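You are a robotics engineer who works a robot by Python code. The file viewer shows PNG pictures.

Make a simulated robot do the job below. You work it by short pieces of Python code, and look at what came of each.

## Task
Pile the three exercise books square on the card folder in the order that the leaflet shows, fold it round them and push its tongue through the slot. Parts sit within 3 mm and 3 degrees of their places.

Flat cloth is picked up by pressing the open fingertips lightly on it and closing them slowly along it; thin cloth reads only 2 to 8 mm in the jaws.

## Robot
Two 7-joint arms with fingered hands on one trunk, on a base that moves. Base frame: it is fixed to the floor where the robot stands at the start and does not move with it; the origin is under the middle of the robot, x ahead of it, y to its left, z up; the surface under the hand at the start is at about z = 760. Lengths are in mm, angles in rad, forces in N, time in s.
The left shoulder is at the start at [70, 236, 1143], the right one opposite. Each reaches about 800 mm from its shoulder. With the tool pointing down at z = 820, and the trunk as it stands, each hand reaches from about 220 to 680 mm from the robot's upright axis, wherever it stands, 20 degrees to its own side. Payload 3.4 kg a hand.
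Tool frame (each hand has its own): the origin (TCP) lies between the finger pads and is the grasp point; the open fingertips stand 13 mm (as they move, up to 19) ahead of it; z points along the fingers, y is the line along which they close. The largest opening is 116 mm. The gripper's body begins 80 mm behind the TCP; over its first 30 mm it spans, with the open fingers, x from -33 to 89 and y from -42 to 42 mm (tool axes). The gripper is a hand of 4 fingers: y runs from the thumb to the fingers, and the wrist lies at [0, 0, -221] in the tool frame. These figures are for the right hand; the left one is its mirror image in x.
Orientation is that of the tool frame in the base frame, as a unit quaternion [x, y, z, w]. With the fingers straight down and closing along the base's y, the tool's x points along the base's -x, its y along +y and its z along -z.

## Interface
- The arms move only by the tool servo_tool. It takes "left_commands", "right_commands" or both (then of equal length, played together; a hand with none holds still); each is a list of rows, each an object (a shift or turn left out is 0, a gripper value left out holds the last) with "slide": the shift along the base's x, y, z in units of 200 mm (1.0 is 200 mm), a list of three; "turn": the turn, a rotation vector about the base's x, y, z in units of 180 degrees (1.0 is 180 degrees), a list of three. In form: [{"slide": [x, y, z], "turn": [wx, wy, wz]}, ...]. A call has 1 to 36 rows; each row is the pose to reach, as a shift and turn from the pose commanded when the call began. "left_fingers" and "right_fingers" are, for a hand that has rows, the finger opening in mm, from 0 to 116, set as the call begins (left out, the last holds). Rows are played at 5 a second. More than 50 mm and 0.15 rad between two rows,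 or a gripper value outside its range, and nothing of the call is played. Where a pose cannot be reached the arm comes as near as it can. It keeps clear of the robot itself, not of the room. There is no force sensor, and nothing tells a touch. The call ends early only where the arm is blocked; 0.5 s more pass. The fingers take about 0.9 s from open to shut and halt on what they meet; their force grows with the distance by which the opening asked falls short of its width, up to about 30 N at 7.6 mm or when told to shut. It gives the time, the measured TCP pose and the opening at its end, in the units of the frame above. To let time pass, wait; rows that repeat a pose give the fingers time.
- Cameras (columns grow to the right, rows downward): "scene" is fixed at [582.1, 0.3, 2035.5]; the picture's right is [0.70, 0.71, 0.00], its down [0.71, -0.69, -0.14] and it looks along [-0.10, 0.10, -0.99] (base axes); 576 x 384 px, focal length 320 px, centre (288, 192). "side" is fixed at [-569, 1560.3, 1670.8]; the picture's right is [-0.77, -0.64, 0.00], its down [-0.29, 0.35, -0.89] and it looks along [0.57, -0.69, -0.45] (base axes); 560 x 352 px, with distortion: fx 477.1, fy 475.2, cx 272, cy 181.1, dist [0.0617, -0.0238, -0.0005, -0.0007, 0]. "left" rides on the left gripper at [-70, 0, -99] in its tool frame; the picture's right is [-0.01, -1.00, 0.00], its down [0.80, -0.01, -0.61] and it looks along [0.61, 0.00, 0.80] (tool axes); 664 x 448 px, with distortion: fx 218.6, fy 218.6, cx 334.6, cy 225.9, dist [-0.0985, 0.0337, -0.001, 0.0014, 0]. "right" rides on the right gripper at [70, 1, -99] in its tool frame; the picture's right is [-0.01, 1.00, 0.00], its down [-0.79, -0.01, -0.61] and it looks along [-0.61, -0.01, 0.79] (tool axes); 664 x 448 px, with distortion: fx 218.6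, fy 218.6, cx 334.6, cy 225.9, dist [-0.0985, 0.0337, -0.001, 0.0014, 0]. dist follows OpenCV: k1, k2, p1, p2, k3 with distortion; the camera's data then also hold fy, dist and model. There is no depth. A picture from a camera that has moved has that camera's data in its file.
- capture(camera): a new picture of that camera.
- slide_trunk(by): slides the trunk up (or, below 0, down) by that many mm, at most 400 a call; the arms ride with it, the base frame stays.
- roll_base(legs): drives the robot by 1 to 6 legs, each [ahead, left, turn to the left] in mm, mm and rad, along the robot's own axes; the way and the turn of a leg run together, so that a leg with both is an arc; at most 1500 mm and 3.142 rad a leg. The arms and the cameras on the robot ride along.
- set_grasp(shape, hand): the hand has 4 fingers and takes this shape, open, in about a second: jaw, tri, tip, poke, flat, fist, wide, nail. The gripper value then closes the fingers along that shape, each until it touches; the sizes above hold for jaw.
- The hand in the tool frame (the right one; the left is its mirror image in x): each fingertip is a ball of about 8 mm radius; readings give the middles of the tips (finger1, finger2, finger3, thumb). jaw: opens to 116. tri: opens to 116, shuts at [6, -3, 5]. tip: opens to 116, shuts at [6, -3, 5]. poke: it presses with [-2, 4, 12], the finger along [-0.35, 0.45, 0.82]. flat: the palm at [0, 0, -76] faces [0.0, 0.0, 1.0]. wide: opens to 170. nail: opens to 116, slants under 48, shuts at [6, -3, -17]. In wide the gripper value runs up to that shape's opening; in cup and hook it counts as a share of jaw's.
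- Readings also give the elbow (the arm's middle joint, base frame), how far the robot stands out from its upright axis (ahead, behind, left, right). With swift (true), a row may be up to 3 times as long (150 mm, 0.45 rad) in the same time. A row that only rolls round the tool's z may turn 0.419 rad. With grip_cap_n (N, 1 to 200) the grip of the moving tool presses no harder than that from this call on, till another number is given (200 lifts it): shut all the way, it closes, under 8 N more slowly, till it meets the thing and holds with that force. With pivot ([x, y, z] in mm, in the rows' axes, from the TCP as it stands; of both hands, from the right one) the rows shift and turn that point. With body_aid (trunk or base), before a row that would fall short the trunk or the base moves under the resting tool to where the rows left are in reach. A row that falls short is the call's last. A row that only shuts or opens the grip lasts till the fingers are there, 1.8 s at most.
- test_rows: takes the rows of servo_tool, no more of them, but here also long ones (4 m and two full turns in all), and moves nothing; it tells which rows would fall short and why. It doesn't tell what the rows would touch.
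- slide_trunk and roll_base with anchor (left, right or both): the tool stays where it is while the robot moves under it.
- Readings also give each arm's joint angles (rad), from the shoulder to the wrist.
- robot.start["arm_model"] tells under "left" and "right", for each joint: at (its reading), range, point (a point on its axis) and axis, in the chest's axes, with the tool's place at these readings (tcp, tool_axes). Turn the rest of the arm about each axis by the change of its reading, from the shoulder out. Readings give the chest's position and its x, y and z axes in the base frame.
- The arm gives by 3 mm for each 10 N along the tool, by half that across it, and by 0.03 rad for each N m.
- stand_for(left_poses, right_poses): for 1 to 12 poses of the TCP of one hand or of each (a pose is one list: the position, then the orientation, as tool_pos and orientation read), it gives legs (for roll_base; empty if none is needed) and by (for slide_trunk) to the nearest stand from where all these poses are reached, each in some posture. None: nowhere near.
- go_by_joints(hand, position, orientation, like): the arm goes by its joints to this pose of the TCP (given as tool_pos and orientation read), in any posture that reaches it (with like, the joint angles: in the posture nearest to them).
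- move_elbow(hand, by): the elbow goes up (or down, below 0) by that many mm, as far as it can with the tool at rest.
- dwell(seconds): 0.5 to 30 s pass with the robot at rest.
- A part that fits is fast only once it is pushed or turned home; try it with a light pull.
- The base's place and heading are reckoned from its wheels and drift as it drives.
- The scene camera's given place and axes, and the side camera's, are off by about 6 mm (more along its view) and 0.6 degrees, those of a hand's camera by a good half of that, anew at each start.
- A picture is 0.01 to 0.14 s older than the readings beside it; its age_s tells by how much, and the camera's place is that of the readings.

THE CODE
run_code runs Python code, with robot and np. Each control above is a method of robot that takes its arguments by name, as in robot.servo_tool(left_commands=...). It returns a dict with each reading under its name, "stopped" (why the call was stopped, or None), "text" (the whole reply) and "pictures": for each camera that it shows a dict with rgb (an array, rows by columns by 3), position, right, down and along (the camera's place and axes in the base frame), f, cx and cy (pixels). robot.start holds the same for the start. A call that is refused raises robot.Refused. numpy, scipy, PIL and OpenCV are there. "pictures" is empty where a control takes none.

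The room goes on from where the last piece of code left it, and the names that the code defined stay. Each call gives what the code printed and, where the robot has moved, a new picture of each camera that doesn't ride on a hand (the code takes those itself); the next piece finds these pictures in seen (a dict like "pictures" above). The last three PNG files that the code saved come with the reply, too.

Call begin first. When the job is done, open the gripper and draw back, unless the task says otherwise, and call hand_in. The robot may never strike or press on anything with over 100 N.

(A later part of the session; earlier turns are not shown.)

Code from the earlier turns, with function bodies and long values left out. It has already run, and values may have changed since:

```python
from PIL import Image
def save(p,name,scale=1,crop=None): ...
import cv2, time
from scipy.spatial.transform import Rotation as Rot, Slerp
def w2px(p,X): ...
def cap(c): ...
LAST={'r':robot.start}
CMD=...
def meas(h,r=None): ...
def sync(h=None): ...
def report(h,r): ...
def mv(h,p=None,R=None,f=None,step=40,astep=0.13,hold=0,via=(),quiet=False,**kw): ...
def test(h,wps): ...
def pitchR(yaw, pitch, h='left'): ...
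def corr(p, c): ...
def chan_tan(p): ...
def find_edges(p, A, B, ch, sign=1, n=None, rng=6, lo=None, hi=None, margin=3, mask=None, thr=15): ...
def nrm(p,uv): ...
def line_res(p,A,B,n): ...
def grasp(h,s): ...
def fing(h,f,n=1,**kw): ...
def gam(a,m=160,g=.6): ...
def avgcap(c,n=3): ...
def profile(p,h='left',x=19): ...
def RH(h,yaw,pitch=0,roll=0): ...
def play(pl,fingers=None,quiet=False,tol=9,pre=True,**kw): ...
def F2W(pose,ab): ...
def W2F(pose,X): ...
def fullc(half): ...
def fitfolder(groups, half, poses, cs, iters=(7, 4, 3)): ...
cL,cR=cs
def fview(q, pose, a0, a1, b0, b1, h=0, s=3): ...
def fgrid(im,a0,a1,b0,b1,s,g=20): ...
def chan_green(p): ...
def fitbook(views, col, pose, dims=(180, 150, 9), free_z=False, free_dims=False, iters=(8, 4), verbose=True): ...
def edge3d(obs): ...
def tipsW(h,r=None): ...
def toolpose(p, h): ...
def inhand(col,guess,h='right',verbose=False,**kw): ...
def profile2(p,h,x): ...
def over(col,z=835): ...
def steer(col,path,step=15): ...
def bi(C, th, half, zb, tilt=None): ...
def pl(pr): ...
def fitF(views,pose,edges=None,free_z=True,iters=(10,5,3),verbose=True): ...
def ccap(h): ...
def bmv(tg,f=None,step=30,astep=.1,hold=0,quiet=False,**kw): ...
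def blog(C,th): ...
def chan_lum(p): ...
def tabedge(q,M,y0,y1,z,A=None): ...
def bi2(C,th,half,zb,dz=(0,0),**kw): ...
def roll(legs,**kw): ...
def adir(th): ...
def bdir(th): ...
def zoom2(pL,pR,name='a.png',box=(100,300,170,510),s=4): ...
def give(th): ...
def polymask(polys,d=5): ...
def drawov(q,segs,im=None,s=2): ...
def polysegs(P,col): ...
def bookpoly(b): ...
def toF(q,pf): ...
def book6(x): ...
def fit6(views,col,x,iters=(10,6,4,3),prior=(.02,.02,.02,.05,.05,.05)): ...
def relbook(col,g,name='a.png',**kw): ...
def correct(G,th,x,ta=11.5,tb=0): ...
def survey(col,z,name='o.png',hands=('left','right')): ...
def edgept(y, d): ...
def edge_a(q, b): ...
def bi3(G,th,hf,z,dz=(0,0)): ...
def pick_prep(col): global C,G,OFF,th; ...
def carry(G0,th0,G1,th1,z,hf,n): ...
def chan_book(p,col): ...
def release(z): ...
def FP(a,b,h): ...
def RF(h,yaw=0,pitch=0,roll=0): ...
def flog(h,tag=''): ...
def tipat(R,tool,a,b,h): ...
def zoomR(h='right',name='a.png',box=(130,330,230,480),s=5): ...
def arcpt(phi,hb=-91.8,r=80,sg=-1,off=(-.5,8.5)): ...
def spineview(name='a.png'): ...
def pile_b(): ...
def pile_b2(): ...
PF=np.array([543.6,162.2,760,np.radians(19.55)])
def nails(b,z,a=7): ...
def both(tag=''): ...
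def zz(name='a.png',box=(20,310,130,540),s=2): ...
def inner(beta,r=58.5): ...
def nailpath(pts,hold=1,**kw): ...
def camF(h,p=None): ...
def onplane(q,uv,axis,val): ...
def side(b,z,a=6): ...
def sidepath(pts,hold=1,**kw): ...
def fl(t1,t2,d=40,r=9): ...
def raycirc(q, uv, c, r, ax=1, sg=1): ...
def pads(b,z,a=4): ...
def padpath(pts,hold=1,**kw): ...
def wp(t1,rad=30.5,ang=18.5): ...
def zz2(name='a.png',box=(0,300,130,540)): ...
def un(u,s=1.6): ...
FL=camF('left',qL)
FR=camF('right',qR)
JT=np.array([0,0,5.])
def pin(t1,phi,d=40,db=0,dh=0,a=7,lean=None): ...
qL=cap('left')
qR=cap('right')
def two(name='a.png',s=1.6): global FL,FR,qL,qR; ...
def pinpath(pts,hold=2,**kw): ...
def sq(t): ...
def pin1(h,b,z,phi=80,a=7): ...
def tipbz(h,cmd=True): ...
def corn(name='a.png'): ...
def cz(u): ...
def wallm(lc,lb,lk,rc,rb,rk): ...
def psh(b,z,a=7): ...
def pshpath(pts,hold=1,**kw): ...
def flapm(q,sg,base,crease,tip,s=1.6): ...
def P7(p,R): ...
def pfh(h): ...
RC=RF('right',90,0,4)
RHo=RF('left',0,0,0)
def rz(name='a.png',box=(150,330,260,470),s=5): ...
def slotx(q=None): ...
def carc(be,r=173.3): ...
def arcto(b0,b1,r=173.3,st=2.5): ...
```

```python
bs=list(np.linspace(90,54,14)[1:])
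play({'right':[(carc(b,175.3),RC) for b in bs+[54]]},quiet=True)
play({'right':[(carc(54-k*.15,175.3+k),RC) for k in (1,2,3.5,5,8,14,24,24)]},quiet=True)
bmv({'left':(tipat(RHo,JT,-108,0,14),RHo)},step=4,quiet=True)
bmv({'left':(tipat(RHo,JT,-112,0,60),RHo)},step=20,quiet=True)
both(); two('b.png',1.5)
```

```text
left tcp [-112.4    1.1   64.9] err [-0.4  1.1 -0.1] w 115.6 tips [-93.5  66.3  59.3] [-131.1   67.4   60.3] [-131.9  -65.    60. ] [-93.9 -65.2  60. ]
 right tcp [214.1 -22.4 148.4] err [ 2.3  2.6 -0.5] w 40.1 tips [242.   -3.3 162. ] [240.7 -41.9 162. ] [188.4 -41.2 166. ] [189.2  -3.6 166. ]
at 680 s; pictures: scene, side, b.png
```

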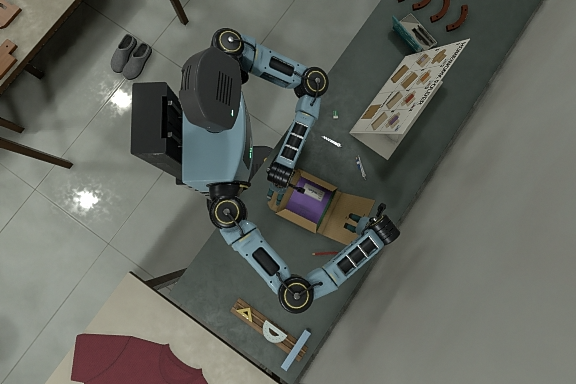

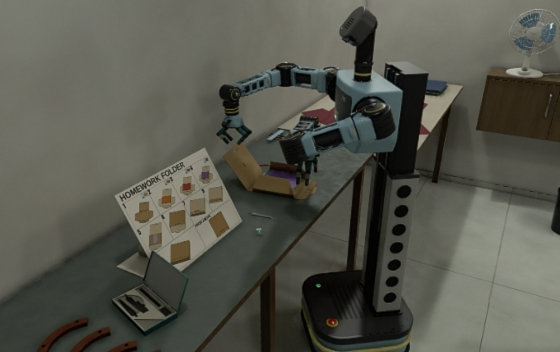

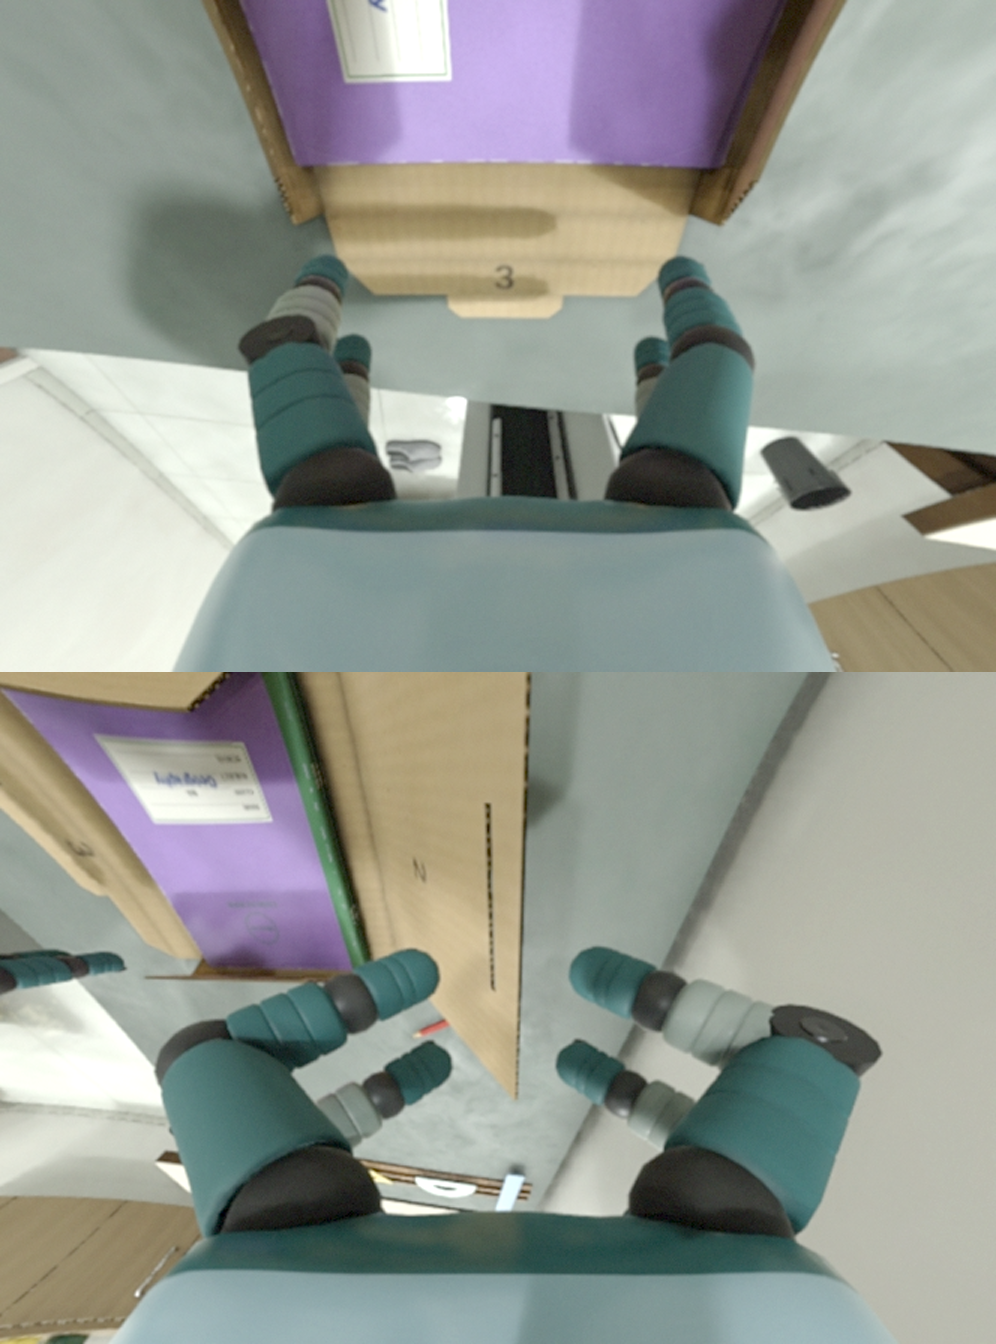

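```python
print(raycirc(FR,un((517,426),1.5),np.array([112.3,.75]),176.1,0,1))
print(raycirc(FR,un((527,100),1.5),np.array([112.3,.75]),176.1,0,1))
RZF=lambda: Rot.from_euler('z',PF[3])
def Rside(phi,tilt=20):
    ph=np.radians(phi); t=np.radians(tilt)
    u=np.array([np.cos(ph),0,np.sin(ph)]); bb=np.array([0,1.,0])
    z=np.cos(t)*bb-np.sin(t)*u; x=np.cos(t)*u+np.sin(t)*bb; y=np.cross(z,x)
    return RZF()*Rot.from_matrix(np.c_[x,y,z])
def cpin(t1,phi,d=110,b=-74,n=0,tilt=20,du=0):
    t=np.radians(t1); ph=np.radians(phi)
    p=np.array([89.7,.75])+22.6*np.array([np.cos(t),np.sin(t)])+(d+du)*np.array([np.cos(ph),np.sin(ph)])+n*np.array([np.sin(ph),-np.cos(ph)])
    R=Rside(phi,tilt); return (tipat(R,JT,p[0],b,p[1]),R)
RHp=RF('left',0,50,0)
LT=np.array([19,0,5.])  # lower pair of the left hand
print(W2F([0,0,0,PF[3]],RHp.apply([1,0,0])))
test('left',[(FP(-100,0,130),RHo),(FP(-40,0,130),RHp),(tipat(RHp,LT,-25,0,29),RHp),(tipat(RHp,LT,-120,0,45),RHp)])
test('right',[(FP(200,-100,200),RC),(FP(170,-170,170),RF('right',45,0,0)),cpin(0,53,b=-150),cpin(0,53),cpin(0,85),cpin(35,120),cpin(65,152)])
print(LAST['r']['right_joint angles'],LAST['r']['left_joint angles'])
print([ (j['range']) for j in robot.start['arm_model']['right']['joints']] if 'joints' in robot.start['arm_model']['right'] else robot.start['arm_model']['right'])
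```

```text
[(52.6, array([-92.2, 219.2, 140.7])), (-54.1, array([-459.1,  215.6, -141.9]))]
[(52.4, array([ 42.9, 219.7, 140.3])), (-53.3, array([  42. ,  217.5, -140.5]))]
[-0.6 -0.  -0.8]
left hand would fall short: row 2, 3, 4 (row 2: the arm would meet the robot's body; short by 30.0 mm and 0.436 rad; another posture of the arm reaches the last pose; with body_aid the robot looks for a place from which the rows are in reach)
left fingertips at the last pose, as now bent (base frame): [[432.0, 190.0, 835.0], [409.0, 182.0, 806.0], [454.0, 58.0, 806.0], [477.0, 66.0, 835.0]]
right hand would fall short: row 6, 7 (row 6: joint 7 at its end (1 is at the shoulder); short by 51.0 mm and 0.471 rad; another posture of the arm reaches the last pose; with body_aid the robot looks for a place from which the rows are in reach)
right fingertips at the last pose, as now bent (base frame): [[569.0, 78.0, 869.0], [603.0, 75.0, 851.0], [580.0, 67.0, 805.0], [546.0, 68.0, 822.0]]
[1.51, 1.016, -1.609, 1.649, -1.548, 1.51, -2.012] [1.211, -0.131, -1.77, 1.847, -1.955, 1.531, -0.047]
{'at': [1.09223, 0.94981, -0.75067, 1.70885, -1.80886, 2.0101, 2.16176], 'range': [[-1.15192, 2.96706], [-0.40143, 2.56563], [-2.56563, 2.56563], [0.03491, 2.51327], [-2.86234, 2.86234], [-2.00713, 2.00713], [-3.00197, 3.00197]], 'point': [[66.3, -168.5, 0.4], [66.3, -235.4, 0.4], [108.8, -302.2, -21.4], [231.6, -446.5, -60.9], [322.2, -419.0, -25.3], [476.8, -314.7, 63.2], [477.1, -314.7, 8.2]], 'axis': [[0.0, -1.0, 0.0006], [-0.4577, -0.0005, -0.8891], [0.5173, -0.8134, -0.2659], [-0.2165, -0.4249, 0.879], [0.7489, 0.5054, 0.4287], [-0.5577, 0.83, -0.0043], [0.0055, -0.0015, -1.0]], 'slides': [False, False, False, False, False, False, False], 'tcp': [478.0, -315.0, -158.2], 'tool_axes': [[-1.0, -0.0006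, -0.0055], [-0.0006, 1.0, -0.0015], [0.0055, -0.0015, -1.0]]}
at 680 s; pictures: scene, side
```

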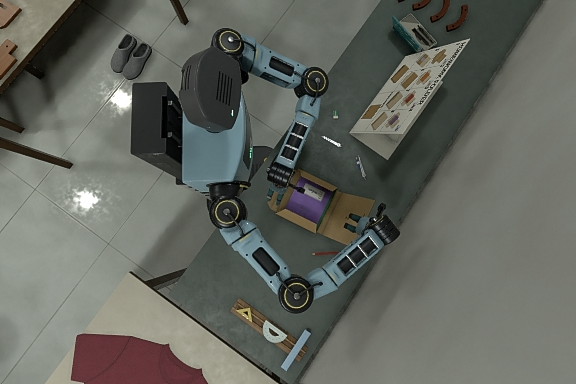

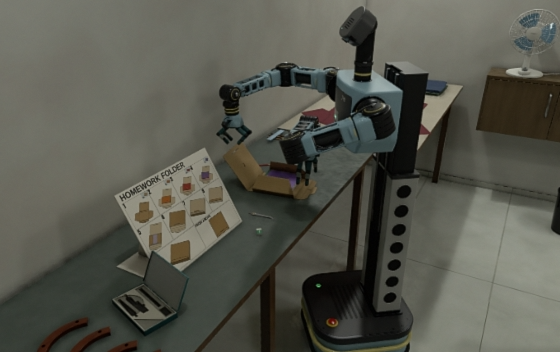

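```python
def Rside(phi,tilt=20):
    ph=np.radians(phi); t=np.radians(tilt)
    u=np.array([np.cos(ph),0,np.sin(ph)]); bb=np.array([0,1.,0])
    z=np.cos(t)*bb-np.sin(t)*u; x=-(np.cos(t)*u+np.sin(t)*bb); y=np.cross(z,x)
    return RZF()*Rot.from_matrix(np.c_[x,y,z])
rp=[P7(*c) for c in (cpin(0,53,b=-130),cpin(0,53),cpin(0,85),cpin(35,120),cpin(65,152))]
lp=[P7(FP(-40,0,130),RHp),P7(tipat(RHp,LT,-25,0,29),RHp),P7(tipat(RHp,LT,-110,0,45),RHp)]
r=robot.stand_for(left_poses=lp,right_poses=rp); print(r['text'][:500])
test('right',[(FP(200,-100,200),RC),(FP(170,-170,200),RF('right',0,0,0)),(FP(150,-170,170),RF('right',-90,0,0)),cpin(0,53,b=-150),cpin(0,53),cpin(0,85),cpin(35,120),cpin(65,152)])
print(LAST['r']['chest position'],LAST['r']['trunk travel left (down, up)'])
```

```text
legs: [[-75.0, -150.0, 0.0], [0.0, 0.0, 0.262]]
by: 0.0
right hand would fall short: row 4, 5, 6, 7 (row 4: joint 4 at its end (1 is at the shoulder); short by 51.0 mm and 3.403 rad; another posture of the arm reaches the last pose; with body_aid the robot looks for a place from which the rows are in reach)
right fingertips at the last pose, as now bent (base frame): [[579.0, 67.0, 805.0], [546.0, 68.0, 822.0], [568.0, 77.0, 868.0], [603.0, 75.0, 851.0]]
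[216.2, 38.4, 1171.0] [-674.0, 266.0]
at 680 s; pictures: scene, side
```

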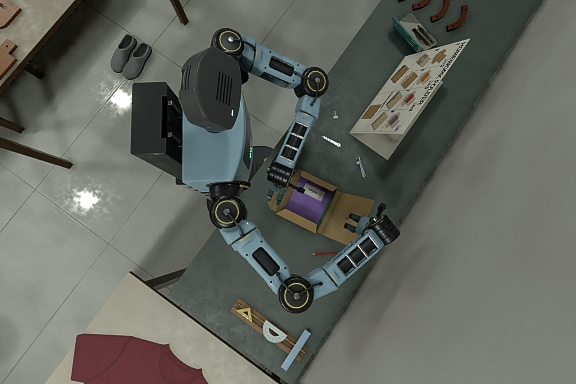

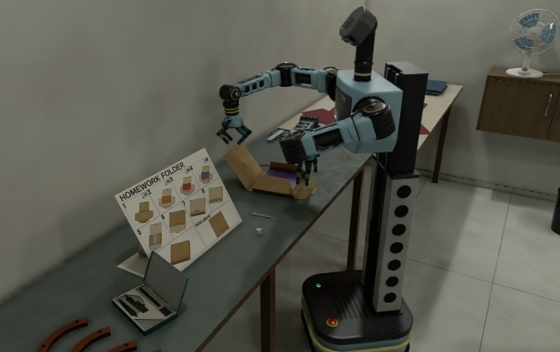

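```python
mv('right',CMD['right'][0]+[0,0,25],quiet=True)
grasp('right','jaw')
mv('right',FP(190,-30,190),RF('right',45,0,0),quiet=True)
r=robot.roll_base(legs=[[-60,0,0]],anchor='both'); LAST['r']=r; print(r['stopped'],r['robot x, y, heading']); sync()
RQ=RF('right',0,0,0); RQ2=RF('right',0,-20,0)
NTp=np.array([-19,0,5.])
print(W2F([0,0,0,PF[3]],RQ.apply([1,0,0])),W2F([0,0,0,PF[3]],RQ2.apply([0,0,1])))
test('right',[(tipat(RQ,NTp,200,0,180),RQ),(tipat(RQ,NTp,234,0,170),RQ),(tipat(RQ,NTp,234,0,120),RQ),(tipat(RQ,NTp,120,0,160),RQ),(tipat(RQ2,NTp,70,0,165),RQ2),(tipat(RQ2,NTp,100,0,60),RQ2),(tipat(RQ,NTp,0,0,60),RQ),(tipat(RQ,NTp,-20,0,30),RQ)])
test('left',[(tipat(RHp,LT,-100,0,64),RHp),(tipat(RHp,LT,-25,0,64),RHp),(tipat(RHp,LT,-25,0,29),RHp),(tipat(RHp,LT,-120,0,35),RHp)])
both()
```

```text
right jaw 114.2 [[19.1, 64.8, 3.6], [-18.6, 65.2, 4.7], [-18.7, -64.9, 4.8], [18.4, -65.7, 4.5]]
None [172.4, -8.2, 0.844]
[ 1. -0.  0.] [-0.3 -0.  -0.9]
every row is in reach
right fingertips at the last pose, as now bent (base frame): [[587.0, 102.0, 789.0], [551.0, 89.0, 790.0], [506.0, 213.0, 789.0], [540.0, 227.0, 789.0]]
left hand would fall short: row 1 (row 1: the arm would meet the robot's body; short by 7.0 mm and 0.227 rad; another posture of the arm reaches the last pose; with body_aid the robot looks for a place from which the rows are in reach)
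left fingertips at the last pose, as now bent (base frame): [[432.0, 189.0, 825.0], [409.0, 181.0, 796.0], [455.0, 57.0, 796.0], [478.0, 65.0, 825.0]]
 left tcp [-112.5    1.    64.7] err [0. 0. 0.] w 115.6 tips [-93.4  66.1  59.2] [-131.    67.3   60.2] [-132.   -65.1   59.7] [-94.  -65.4  59.7]
 right tcp [189.9 -26.8 191.3] err [0. 0. 0.] w 115.8 tips [249.7 -59.4 186.3] [223.6 -86.5 187.5] [130.4   7.1 186.5] [154.2  32.8 186.9]
at 686 s; pictures: scene, side
```

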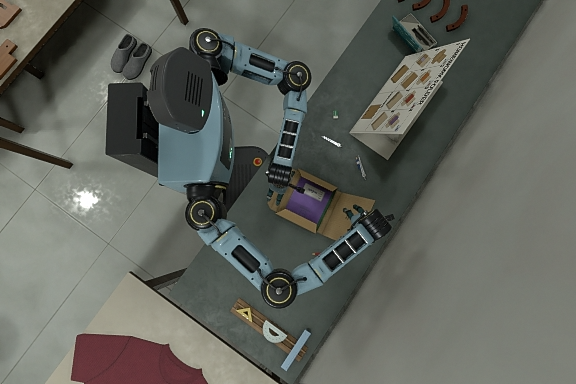

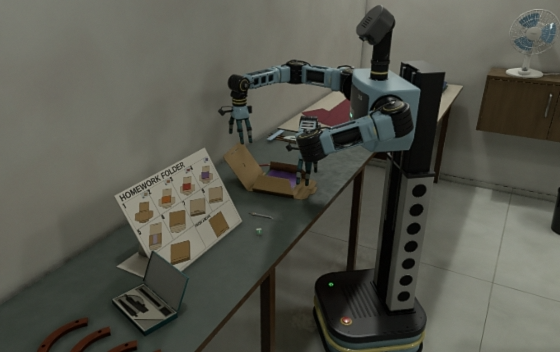

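```python
mv('right',tipat(RF('right',0,8,0),NTp,190,0,190),RF('right',0,8,0),quiet=True)
mv('left',tipat(RHo,JT,-112,0,75),RHo,quiet=True)
r=grasp('left','wide')
TW=np.array(r['left_fingertips']); print(r['left_gripper_width'])
LW=np.array([19,0,TW[:,2].mean()])
R30=RF('left',0,30,0)
test('left',[(tipat(R30,LW,-80,0,72),R30),(tipat(RHp,LW,-25,0,68),RHp),(tipat(RHp,LW,-25,0,45),RHp),(tipat(RHp,LT,-25,0,27),RHp),(tipat(RHp,LT,-120,0,35),RHp)])
both(); two('b.png',1.5)
```

```text
left wide 169.3 [[-19.0, 93.4, -12.7], [19.4, 92.6, -12.0], [18.8, -92.6, -12.3], [-19.8, -93.1, -13.3]]
169.3
every row is in reach
left fingertips at the last pose, as now bent (base frame): [[410.0, 209.0, 837.0], [388.0, 201.0, 807.0], [452.0, 26.0, 807.0], [474.0, 34.0, 837.0]]
 left tcp [-111.7    1.    81.6] err [0.3 1.  1.6] w 169.3 tips [-92.5  94.3  94.5] [-130.9   93.6   93.8] [-130.7  -91.6   93.7] [-92.1 -92.2  94.7]
 right tcp [209.8  -1.7 195.2] err [ 1.6 -1.7 -2.4] w 115.8 tips [229.  -67.1 193.2] [191.6 -67.6 189.2] [192.9  64.5 187.7] [227.5  65.7 192.8]
at 690 s; pictures: scene, side, b.png
```

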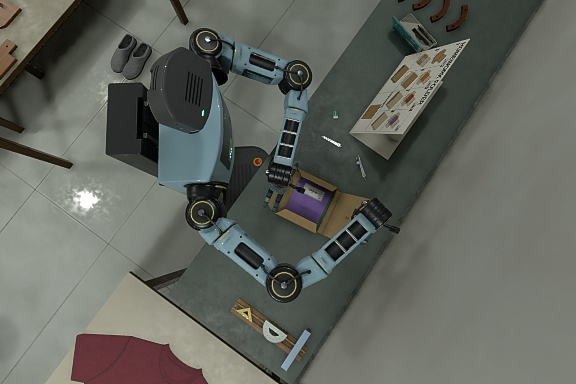

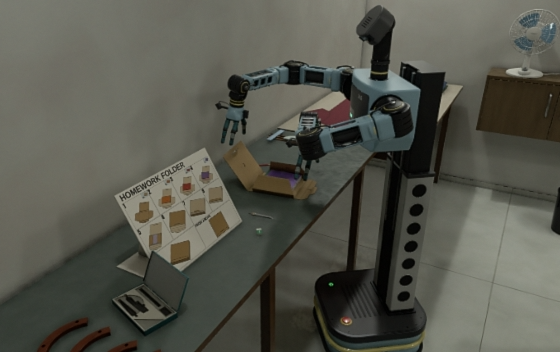

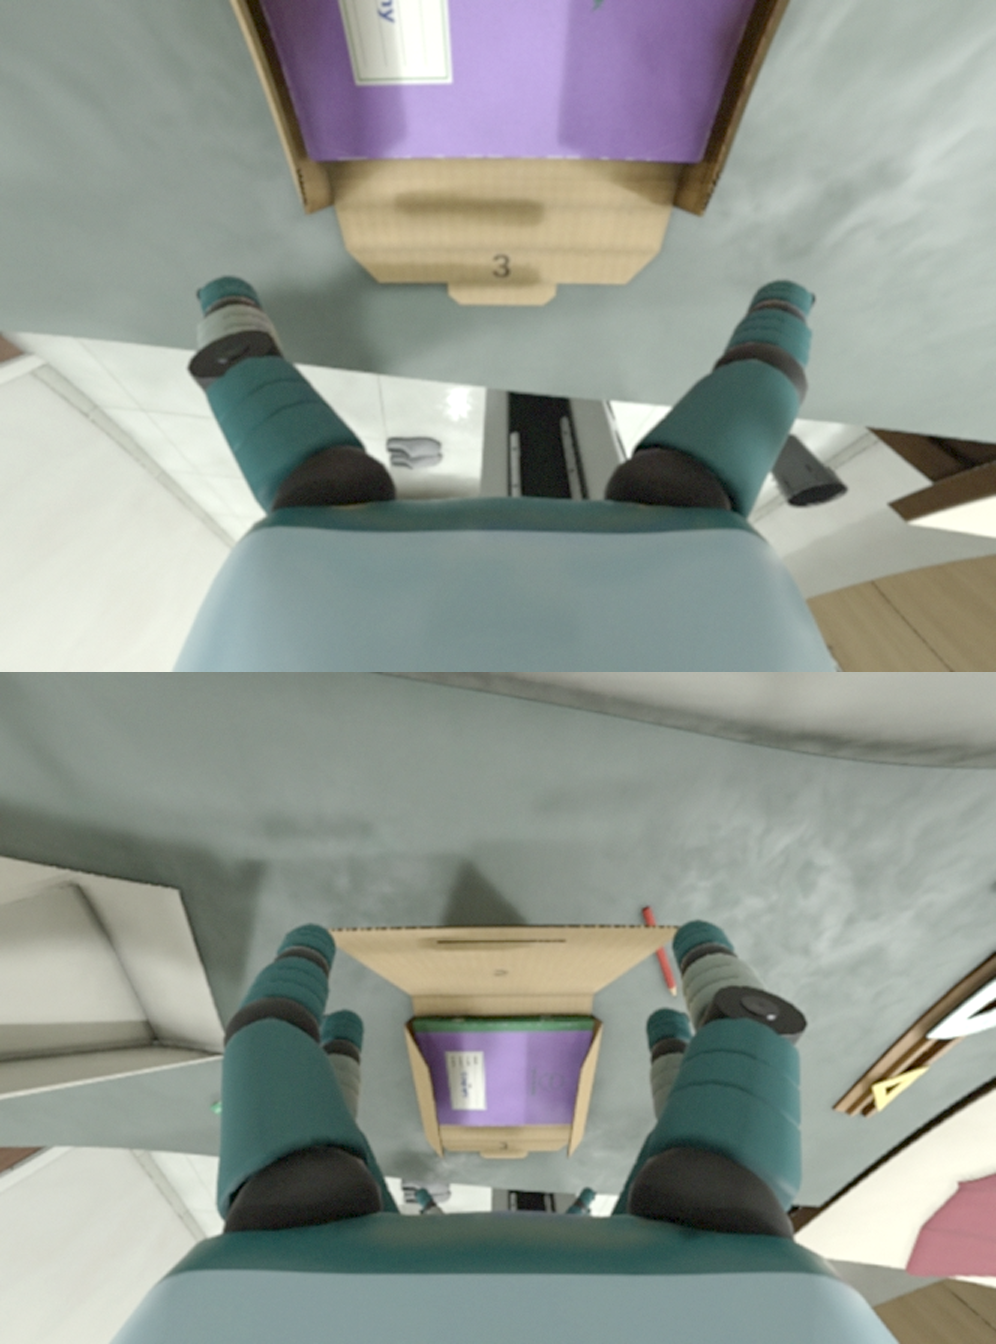

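```python
qq=avgcap('left',3); F_=camF('left',qq)
A=fgrid(gam(fview(corr(qq,cL),pfh('left'),-165,-40,-120,120,1.5,6)),-165,-40,-120,120,6,10)
B=fgrid(gam(fview(corr(qq,cL),pfh('left'),-90,-20,-120,120,17,6)),-90,-20,-120,120,6,10)
Image.fromarray(np.vstack([B,A])).save('a.png')
print(F_['position'])
print(onplane(F_,[un(u,1.5) for u in [(380,283),(626,284),(460,305),(545,305),(447,284),(556,284)]],2,1.5))
print(onplane(F_,[un(u,1.5) for u in [(312,162),(505,159),(702,163)]],2,17))
```

```text
[-41.   -0.9 184.6]
[[-138.    77.9    1.5]
 [-137.7  -77.7    1.5]
 [-154.3   27.9    1.5]
 [-153.8  -27.7    1.5]
 [-138.8   35.     1.5]
 [-138.4  -33.4    1.5]]
[[-64.9  91.   17. ]
 [-65.2  -0.9  17. ]
 [-64.7 -93.7  17. ]]
at 690 s; pictures: a.png
```

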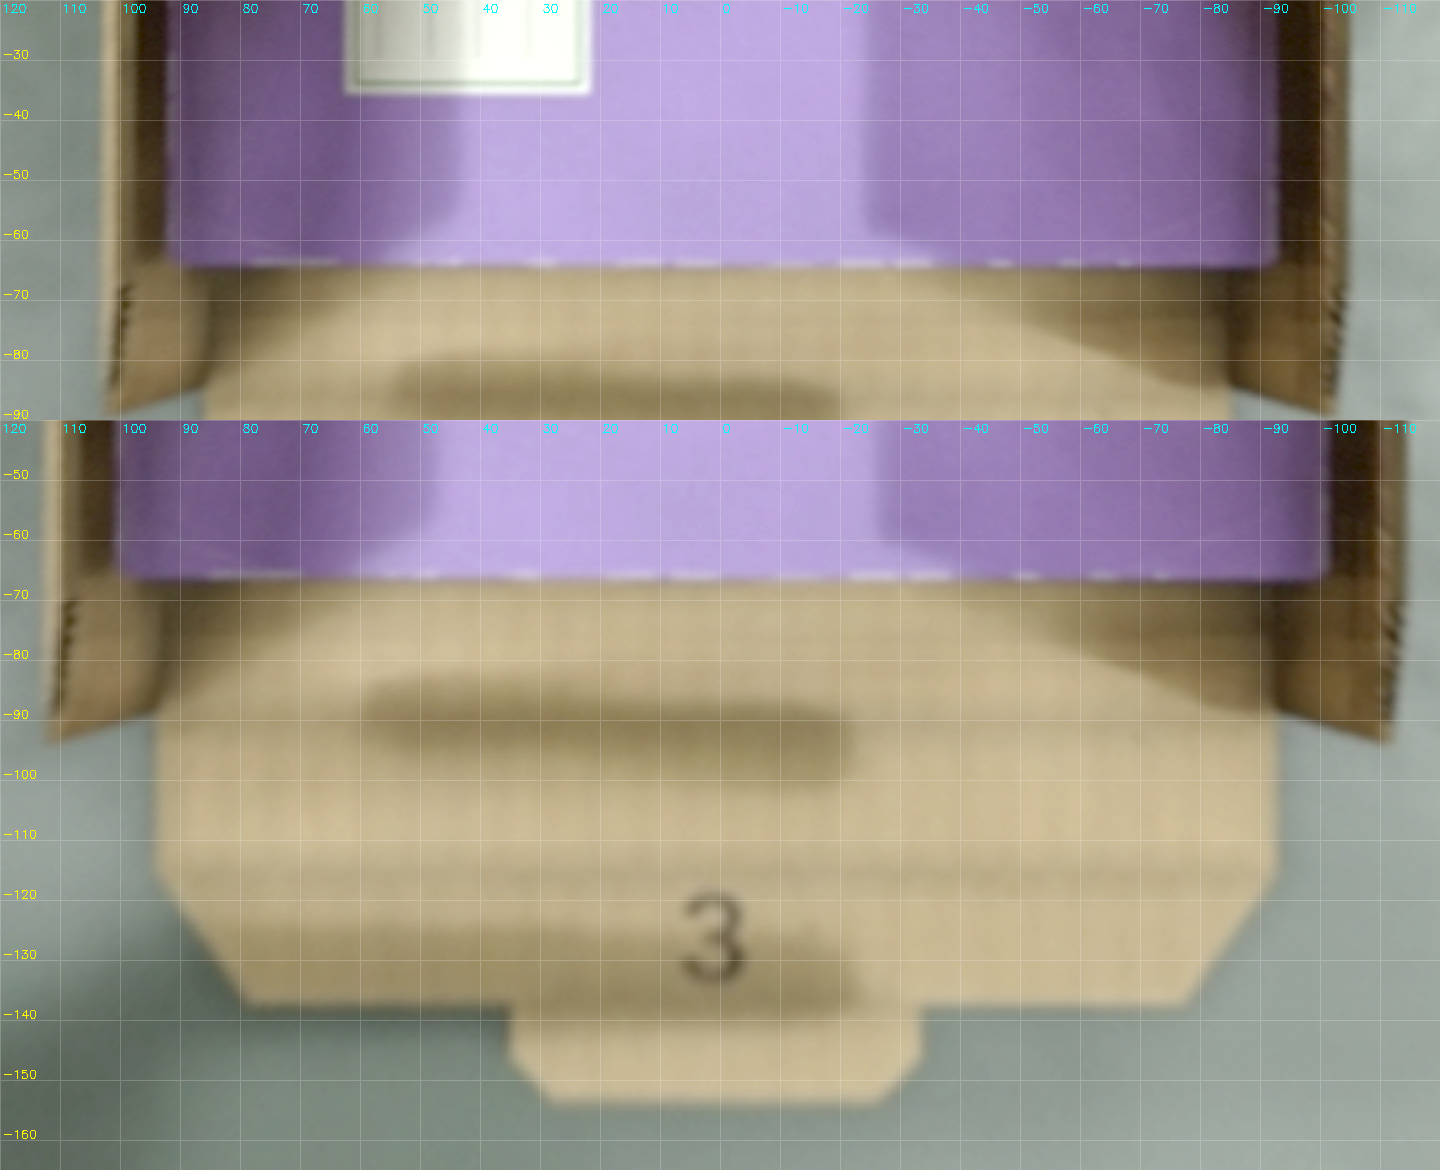

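```python
mv('left',tipat(R30,LW,-80,0,74),R30,step=20,quiet=True)
mv('left',tipat(RHp,LW,-38,0,68),RHp,step=20,quiet=True)
mv('left',tipat(RHp,LW,-38,0,51),RHp,step=5,quiet=True)
flog('left')
ims=[cv2.resize(gam(cap('left')['rgb']),None,fx=1.2,fy=1.2)]
for f in (155,142,129,116):
    play({'left':[CMD['left']]*1},{'left':f},quiet=True); flog('left',f)
ims.append(cv2.resize(gam(cap('left')['rgb']),None,fx=1.2,fy=1.2))
Image.fromarray(np.hstack(ims)).save('a.png')
```

```text
left tcp [-16.1   2.3  57.6] err [0.1 2.3 0.1] w 169.1 tips [-13.6  96.7  80.6] [-37.3  94.8  51.4] [-39.4 -93.3  51.9] [-15.3 -91.8  81.1]
155 left tcp [-15.9   2.5  57.5] err [0.3 2.5 0. ] w 154.2 tips [-8.6 88.3 76.9] [-34.2  87.   47.7] [-32.7 -83.8  47.4] [ -8.8 -83.2  76.3]
142 left tcp [-15.9   2.5  57.7] err [0.3 2.5 0.2] w 142.2 tips [-5.5 80.8 74.3] [-30.6  81.9  46.1] [-31.9 -77.1  46. ] [ -6.4 -76.9  73.6]
129 left tcp [-16.2   2.5  57.9] err [-0.1  2.5  0.4] w 128.4 tips [-3.1 74.8 72.2] [-26.2  75.5  42.6] [-27.3 -72.3  42.9] [ -3.3 -69.9  71.5]
116 left tcp [-16.3   2.4  58. ] err [-0.2  2.4  0.5] w 115.7 tips [-1.1 68.3 69.7] [-24.3  68.   40.2] [-25.5 -63.9  41. ] [  0.2 -63.1  69.3]
at 699 s; pictures: scene, side, a.png
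```

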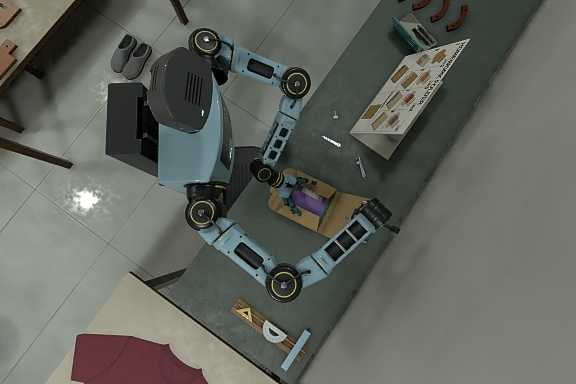

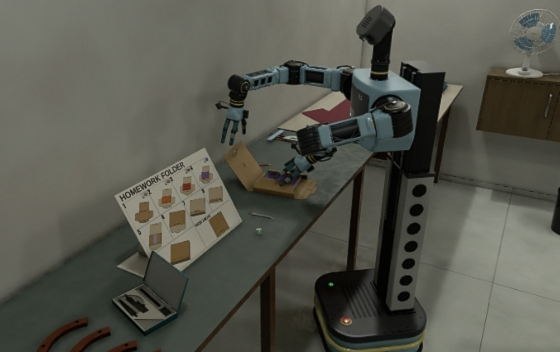

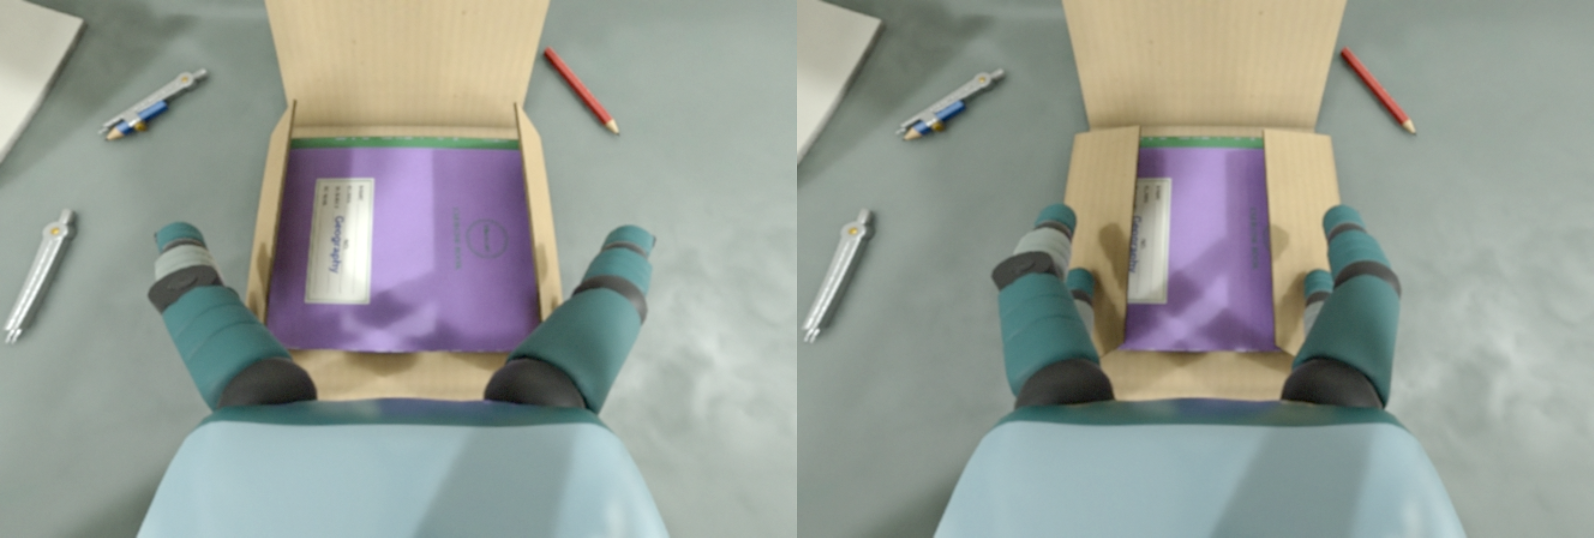

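```python
mv('left',tipat(RHp,LT,-25,-1.5,26.5),RHp,step=3,quiet=True,hold=1)
flog('left')
RQ8=RF('right',0,8,0)
mv('right',tipat(RQ8,NTp,237,2,175),RQ8,step=15,quiet=True)
mv('right',tipat(RQ8,NTp,237,2,128),RQ8,step=12,quiet=True,hold=1)
flog('right'); two('b.png',1.5)
```

```text
left tcp [-16.7  -1.1  47.3] err [-0.1  0.4  3. ] w 114.6 tips [-1.5 64.8 58.9] [-24.8  64.7  29.3] [-25.9 -66.5  30.4] [ -1.3 -66.8  60.3]
 right tcp [257.6   0.4 135.2] err [ 2.4 -1.6 -0.4] w 115.8 tips [276.8 -65.1 133.2] [239.4 -65.6 129.2] [240.6  66.5 127.7] [275.3  67.7 132.8]
at 704 s; pictures: scene, side, b.png
```

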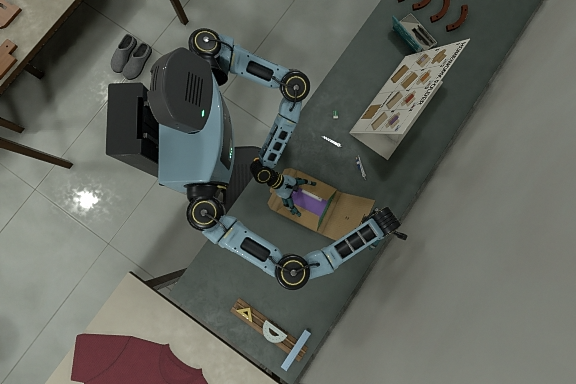

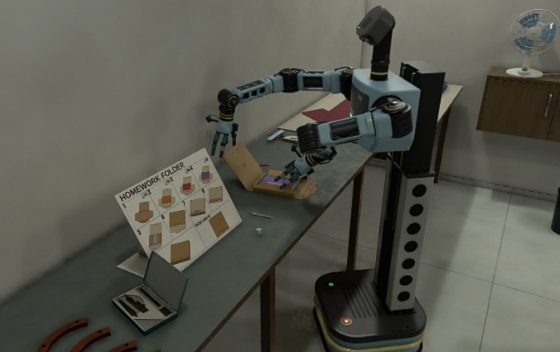

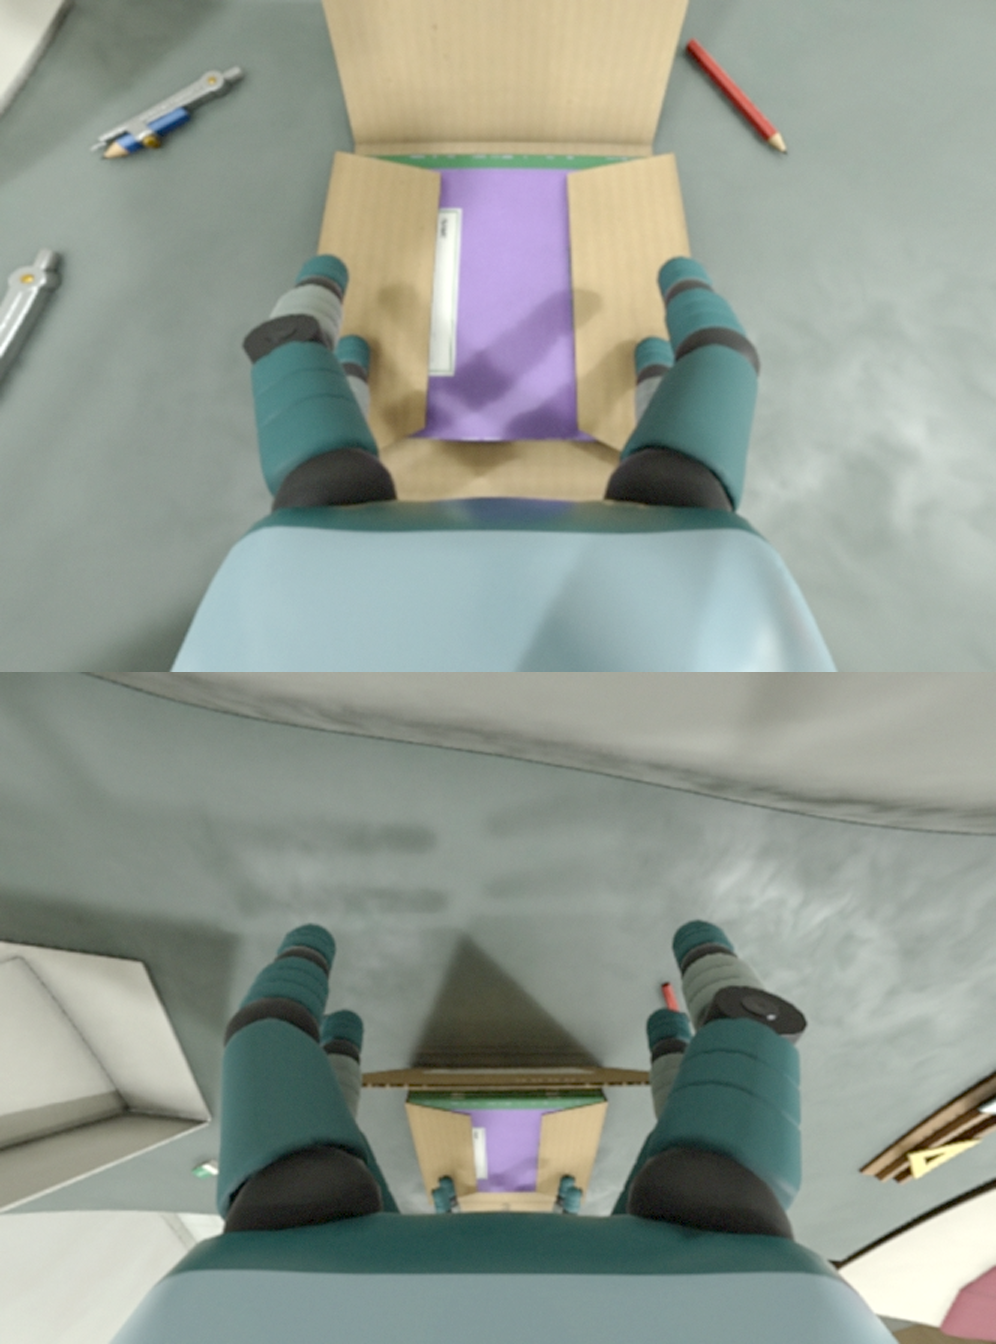

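```python
def cpt(t1,phi,d,n=0):
    t=np.radians(t1); ph=np.radians(phi)
    return np.array([89.7,.75])+22.6*np.array([np.cos(t),np.sin(t)])+d*np.array([np.cos(ph),np.sin(ph)])+n*np.array([np.sin(ph),-np.cos(ph)])
def rodpose(t1,phi,off,pitch):
    E=cpt(t1,phi,176); z=E[1]-off
    a1=E[0]+10.5+off*np.tan(np.radians(pitch)); ph=np.radians(phi)
    a2=E[0]+(8.8-off*np.cos(ph))/np.sin(ph)
    R=RF('right',0,pitch,0); return (tipat(R,NTp,max(a1,a2)-1.5,2,z),R)
ps=[(tipat(RQ8,NTp,236,2,120),RQ8)]
for s in np.linspace(0,1,20):
    phi=52.5+52.5*s; ps.append(rodpose((phi-52.5)*.45,phi,24-6*s,8-23*s))
play({'right':ps+[ps[-1]]},quiet=True)
both(); two('b.png',1.5)
```

```text
left tcp [-18.4   0.7  45.3] err [-1.7  2.2  1. ] w 115.1 tips [-2.9 66.5 56.9] [-27.9  66.6  28.6] [-26.8 -64.7  27.4] [ -3.3 -65.1  58.2]
 right tcp [ 98.9   0.8 162.1] err [ 2.  -1.2  0.4] w 115.8 tips [115.7 -64.7 152.4] [ 79.8 -65.1 163.6] [ 80.4  66.9 162.1] [114.3  68.1 153.1]
at 709 s; pictures: scene, side, b.png
```

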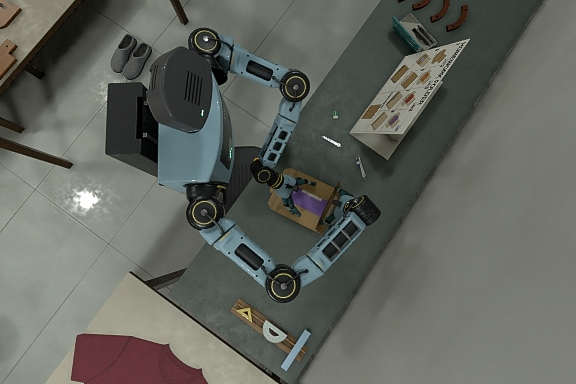

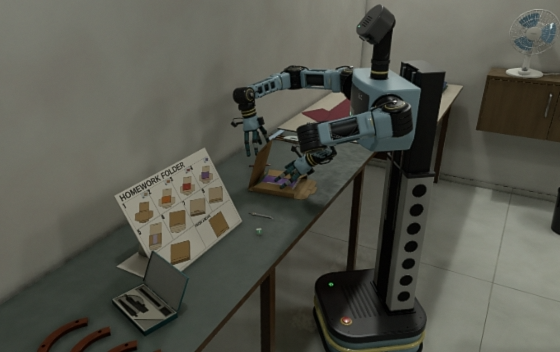

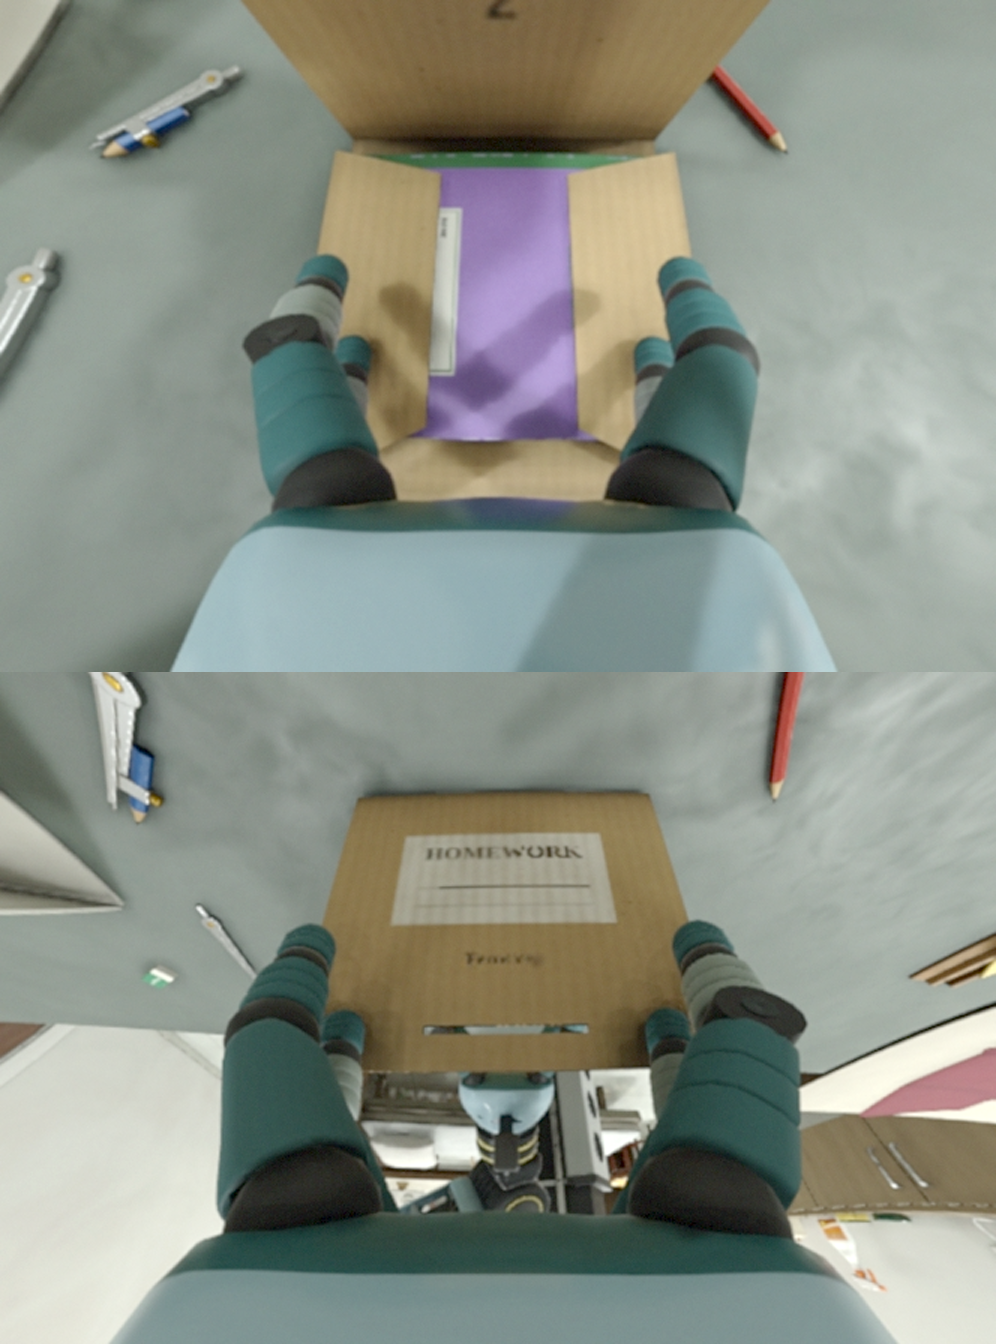

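```python
def wallpix(q,t1,b):
    p=cpt(t1,0,0); return (w2px(q,[[p[0],b,p[1]]])[0]+.5)*1.5-.5
for t1 in (0,5,10,15,20,25,30,40): print(t1,wallpix(FL,t1,93.8),wallpix(FL,t1,-93.8),wallpix(FR,t1,93.8))
print(onplane(FR,[un((424,1030-672),1.5),un((588,1030-672),1.5)],1,0)) if False else None
A=cv2.resize(gam(qL['rgb'])[70:130,200:470],None,fx=6,fy=6,interpolation=cv2.INTER_CUBIC)
B=cv2.resize(gam(qR['rgb'])[60:120,200:470],None,fx=6,fy=6,interpolation=cv2.INTER_CUBIC)
Image.fromarray(np.vstack([A,B])).save('a.png')
s=avgcap('side',4); u=w2px(s,[FP(60,0,60)])[0]
save(s,'b.png',9,(int(u[0]-50),int(u[1]-45),int(u[0]+60),int(u[1]+40)))
```

```text
0 [351.6 145.8] [649.5 146.2] [358.6 125.6]
5 [350.2 143.5] [650.9 143.9] [357.8 126.9]
10 [348.8 141.4] [652.2 141.8] [357.1 128.4]
15 [347.4 139.5] [653.7 139.9] [356.5 130.3]
20 [345.8 137.9] [655.1 138.2] [356.  132.4]
25 [344.3 136.5] [656.6 136.8] [355.6 134.8]
30 [342.8 135.4] [658.1 135.7] [355.3 137.3]
40 [339.7 134.1] [661.1 134.4] [355.  143.1]
at 709 s; pictures: a.png, b.png
```

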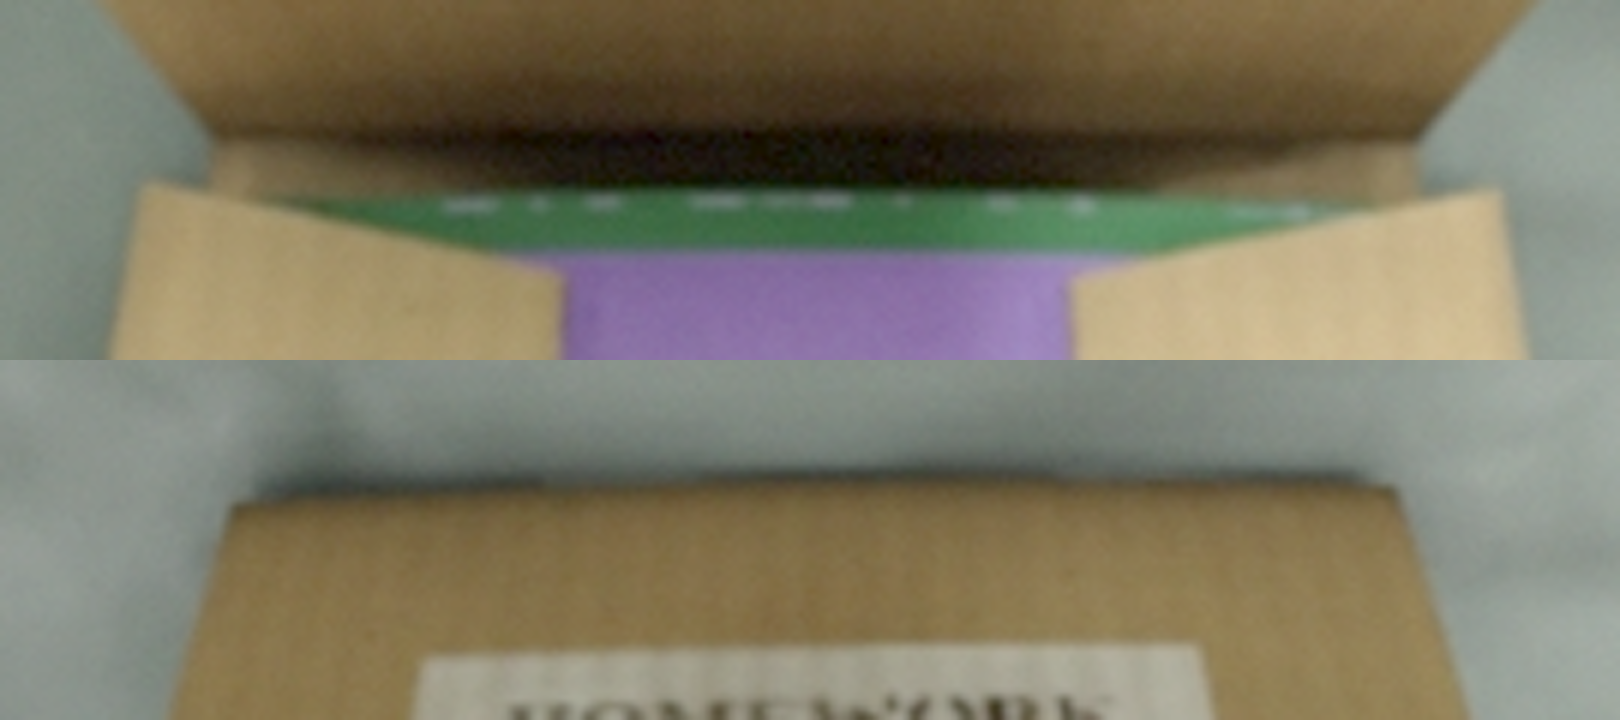

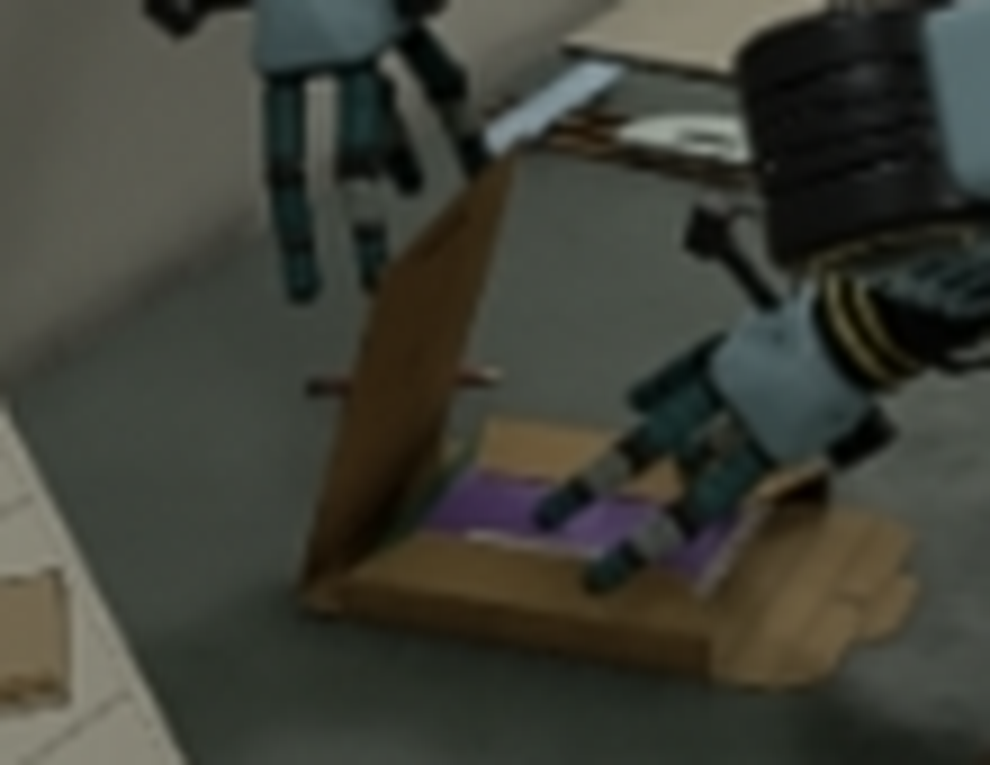

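```python
def ballpose(t1,phi,d,pitch,n=8.8,b=2):
    p=cpt(t1,phi,d,n); R=RF('right',0,pitch,0); return (tipat(R,NTp,p[0]-1.5,b,p[1]),R)
ps=[ballpose(15,105+38*s,159.5+2*s,-15+10*s) for s in np.linspace(0,1,16)[1:]]
play({'right':ps+[ps[-1]]},quiet=True)
both(); two('b.png',1.5)
s=avgcap('side',3); u=w2px(s,[FP(20,0,60)])[0]
save(s,'a.png',8,(int(u[0]-55),int(u[1]-45),int(u[0]+60),int(u[1]+40)))
```

```text
left tcp [-18.5   0.6  45.4] err [-1.9  2.1  1.1] w 115.2 tips [-3.6 66.6 57.2] [-26.4  66.1  27.5] [-26.4 -64.8  27.3] [ -2.8 -65.   58.1]
 right tcp [  7.4   0.9 113.7] err [ 1.7 -1.1 -0.4] w 115.8 tips [ 25.5 -64.7 107.4] [-11.9 -65.  112. ] [-10.6  67.1 110.1] [ 24.3  68.2 107.4]
at 712 s; pictures: scene, side, b.png, a.png
```

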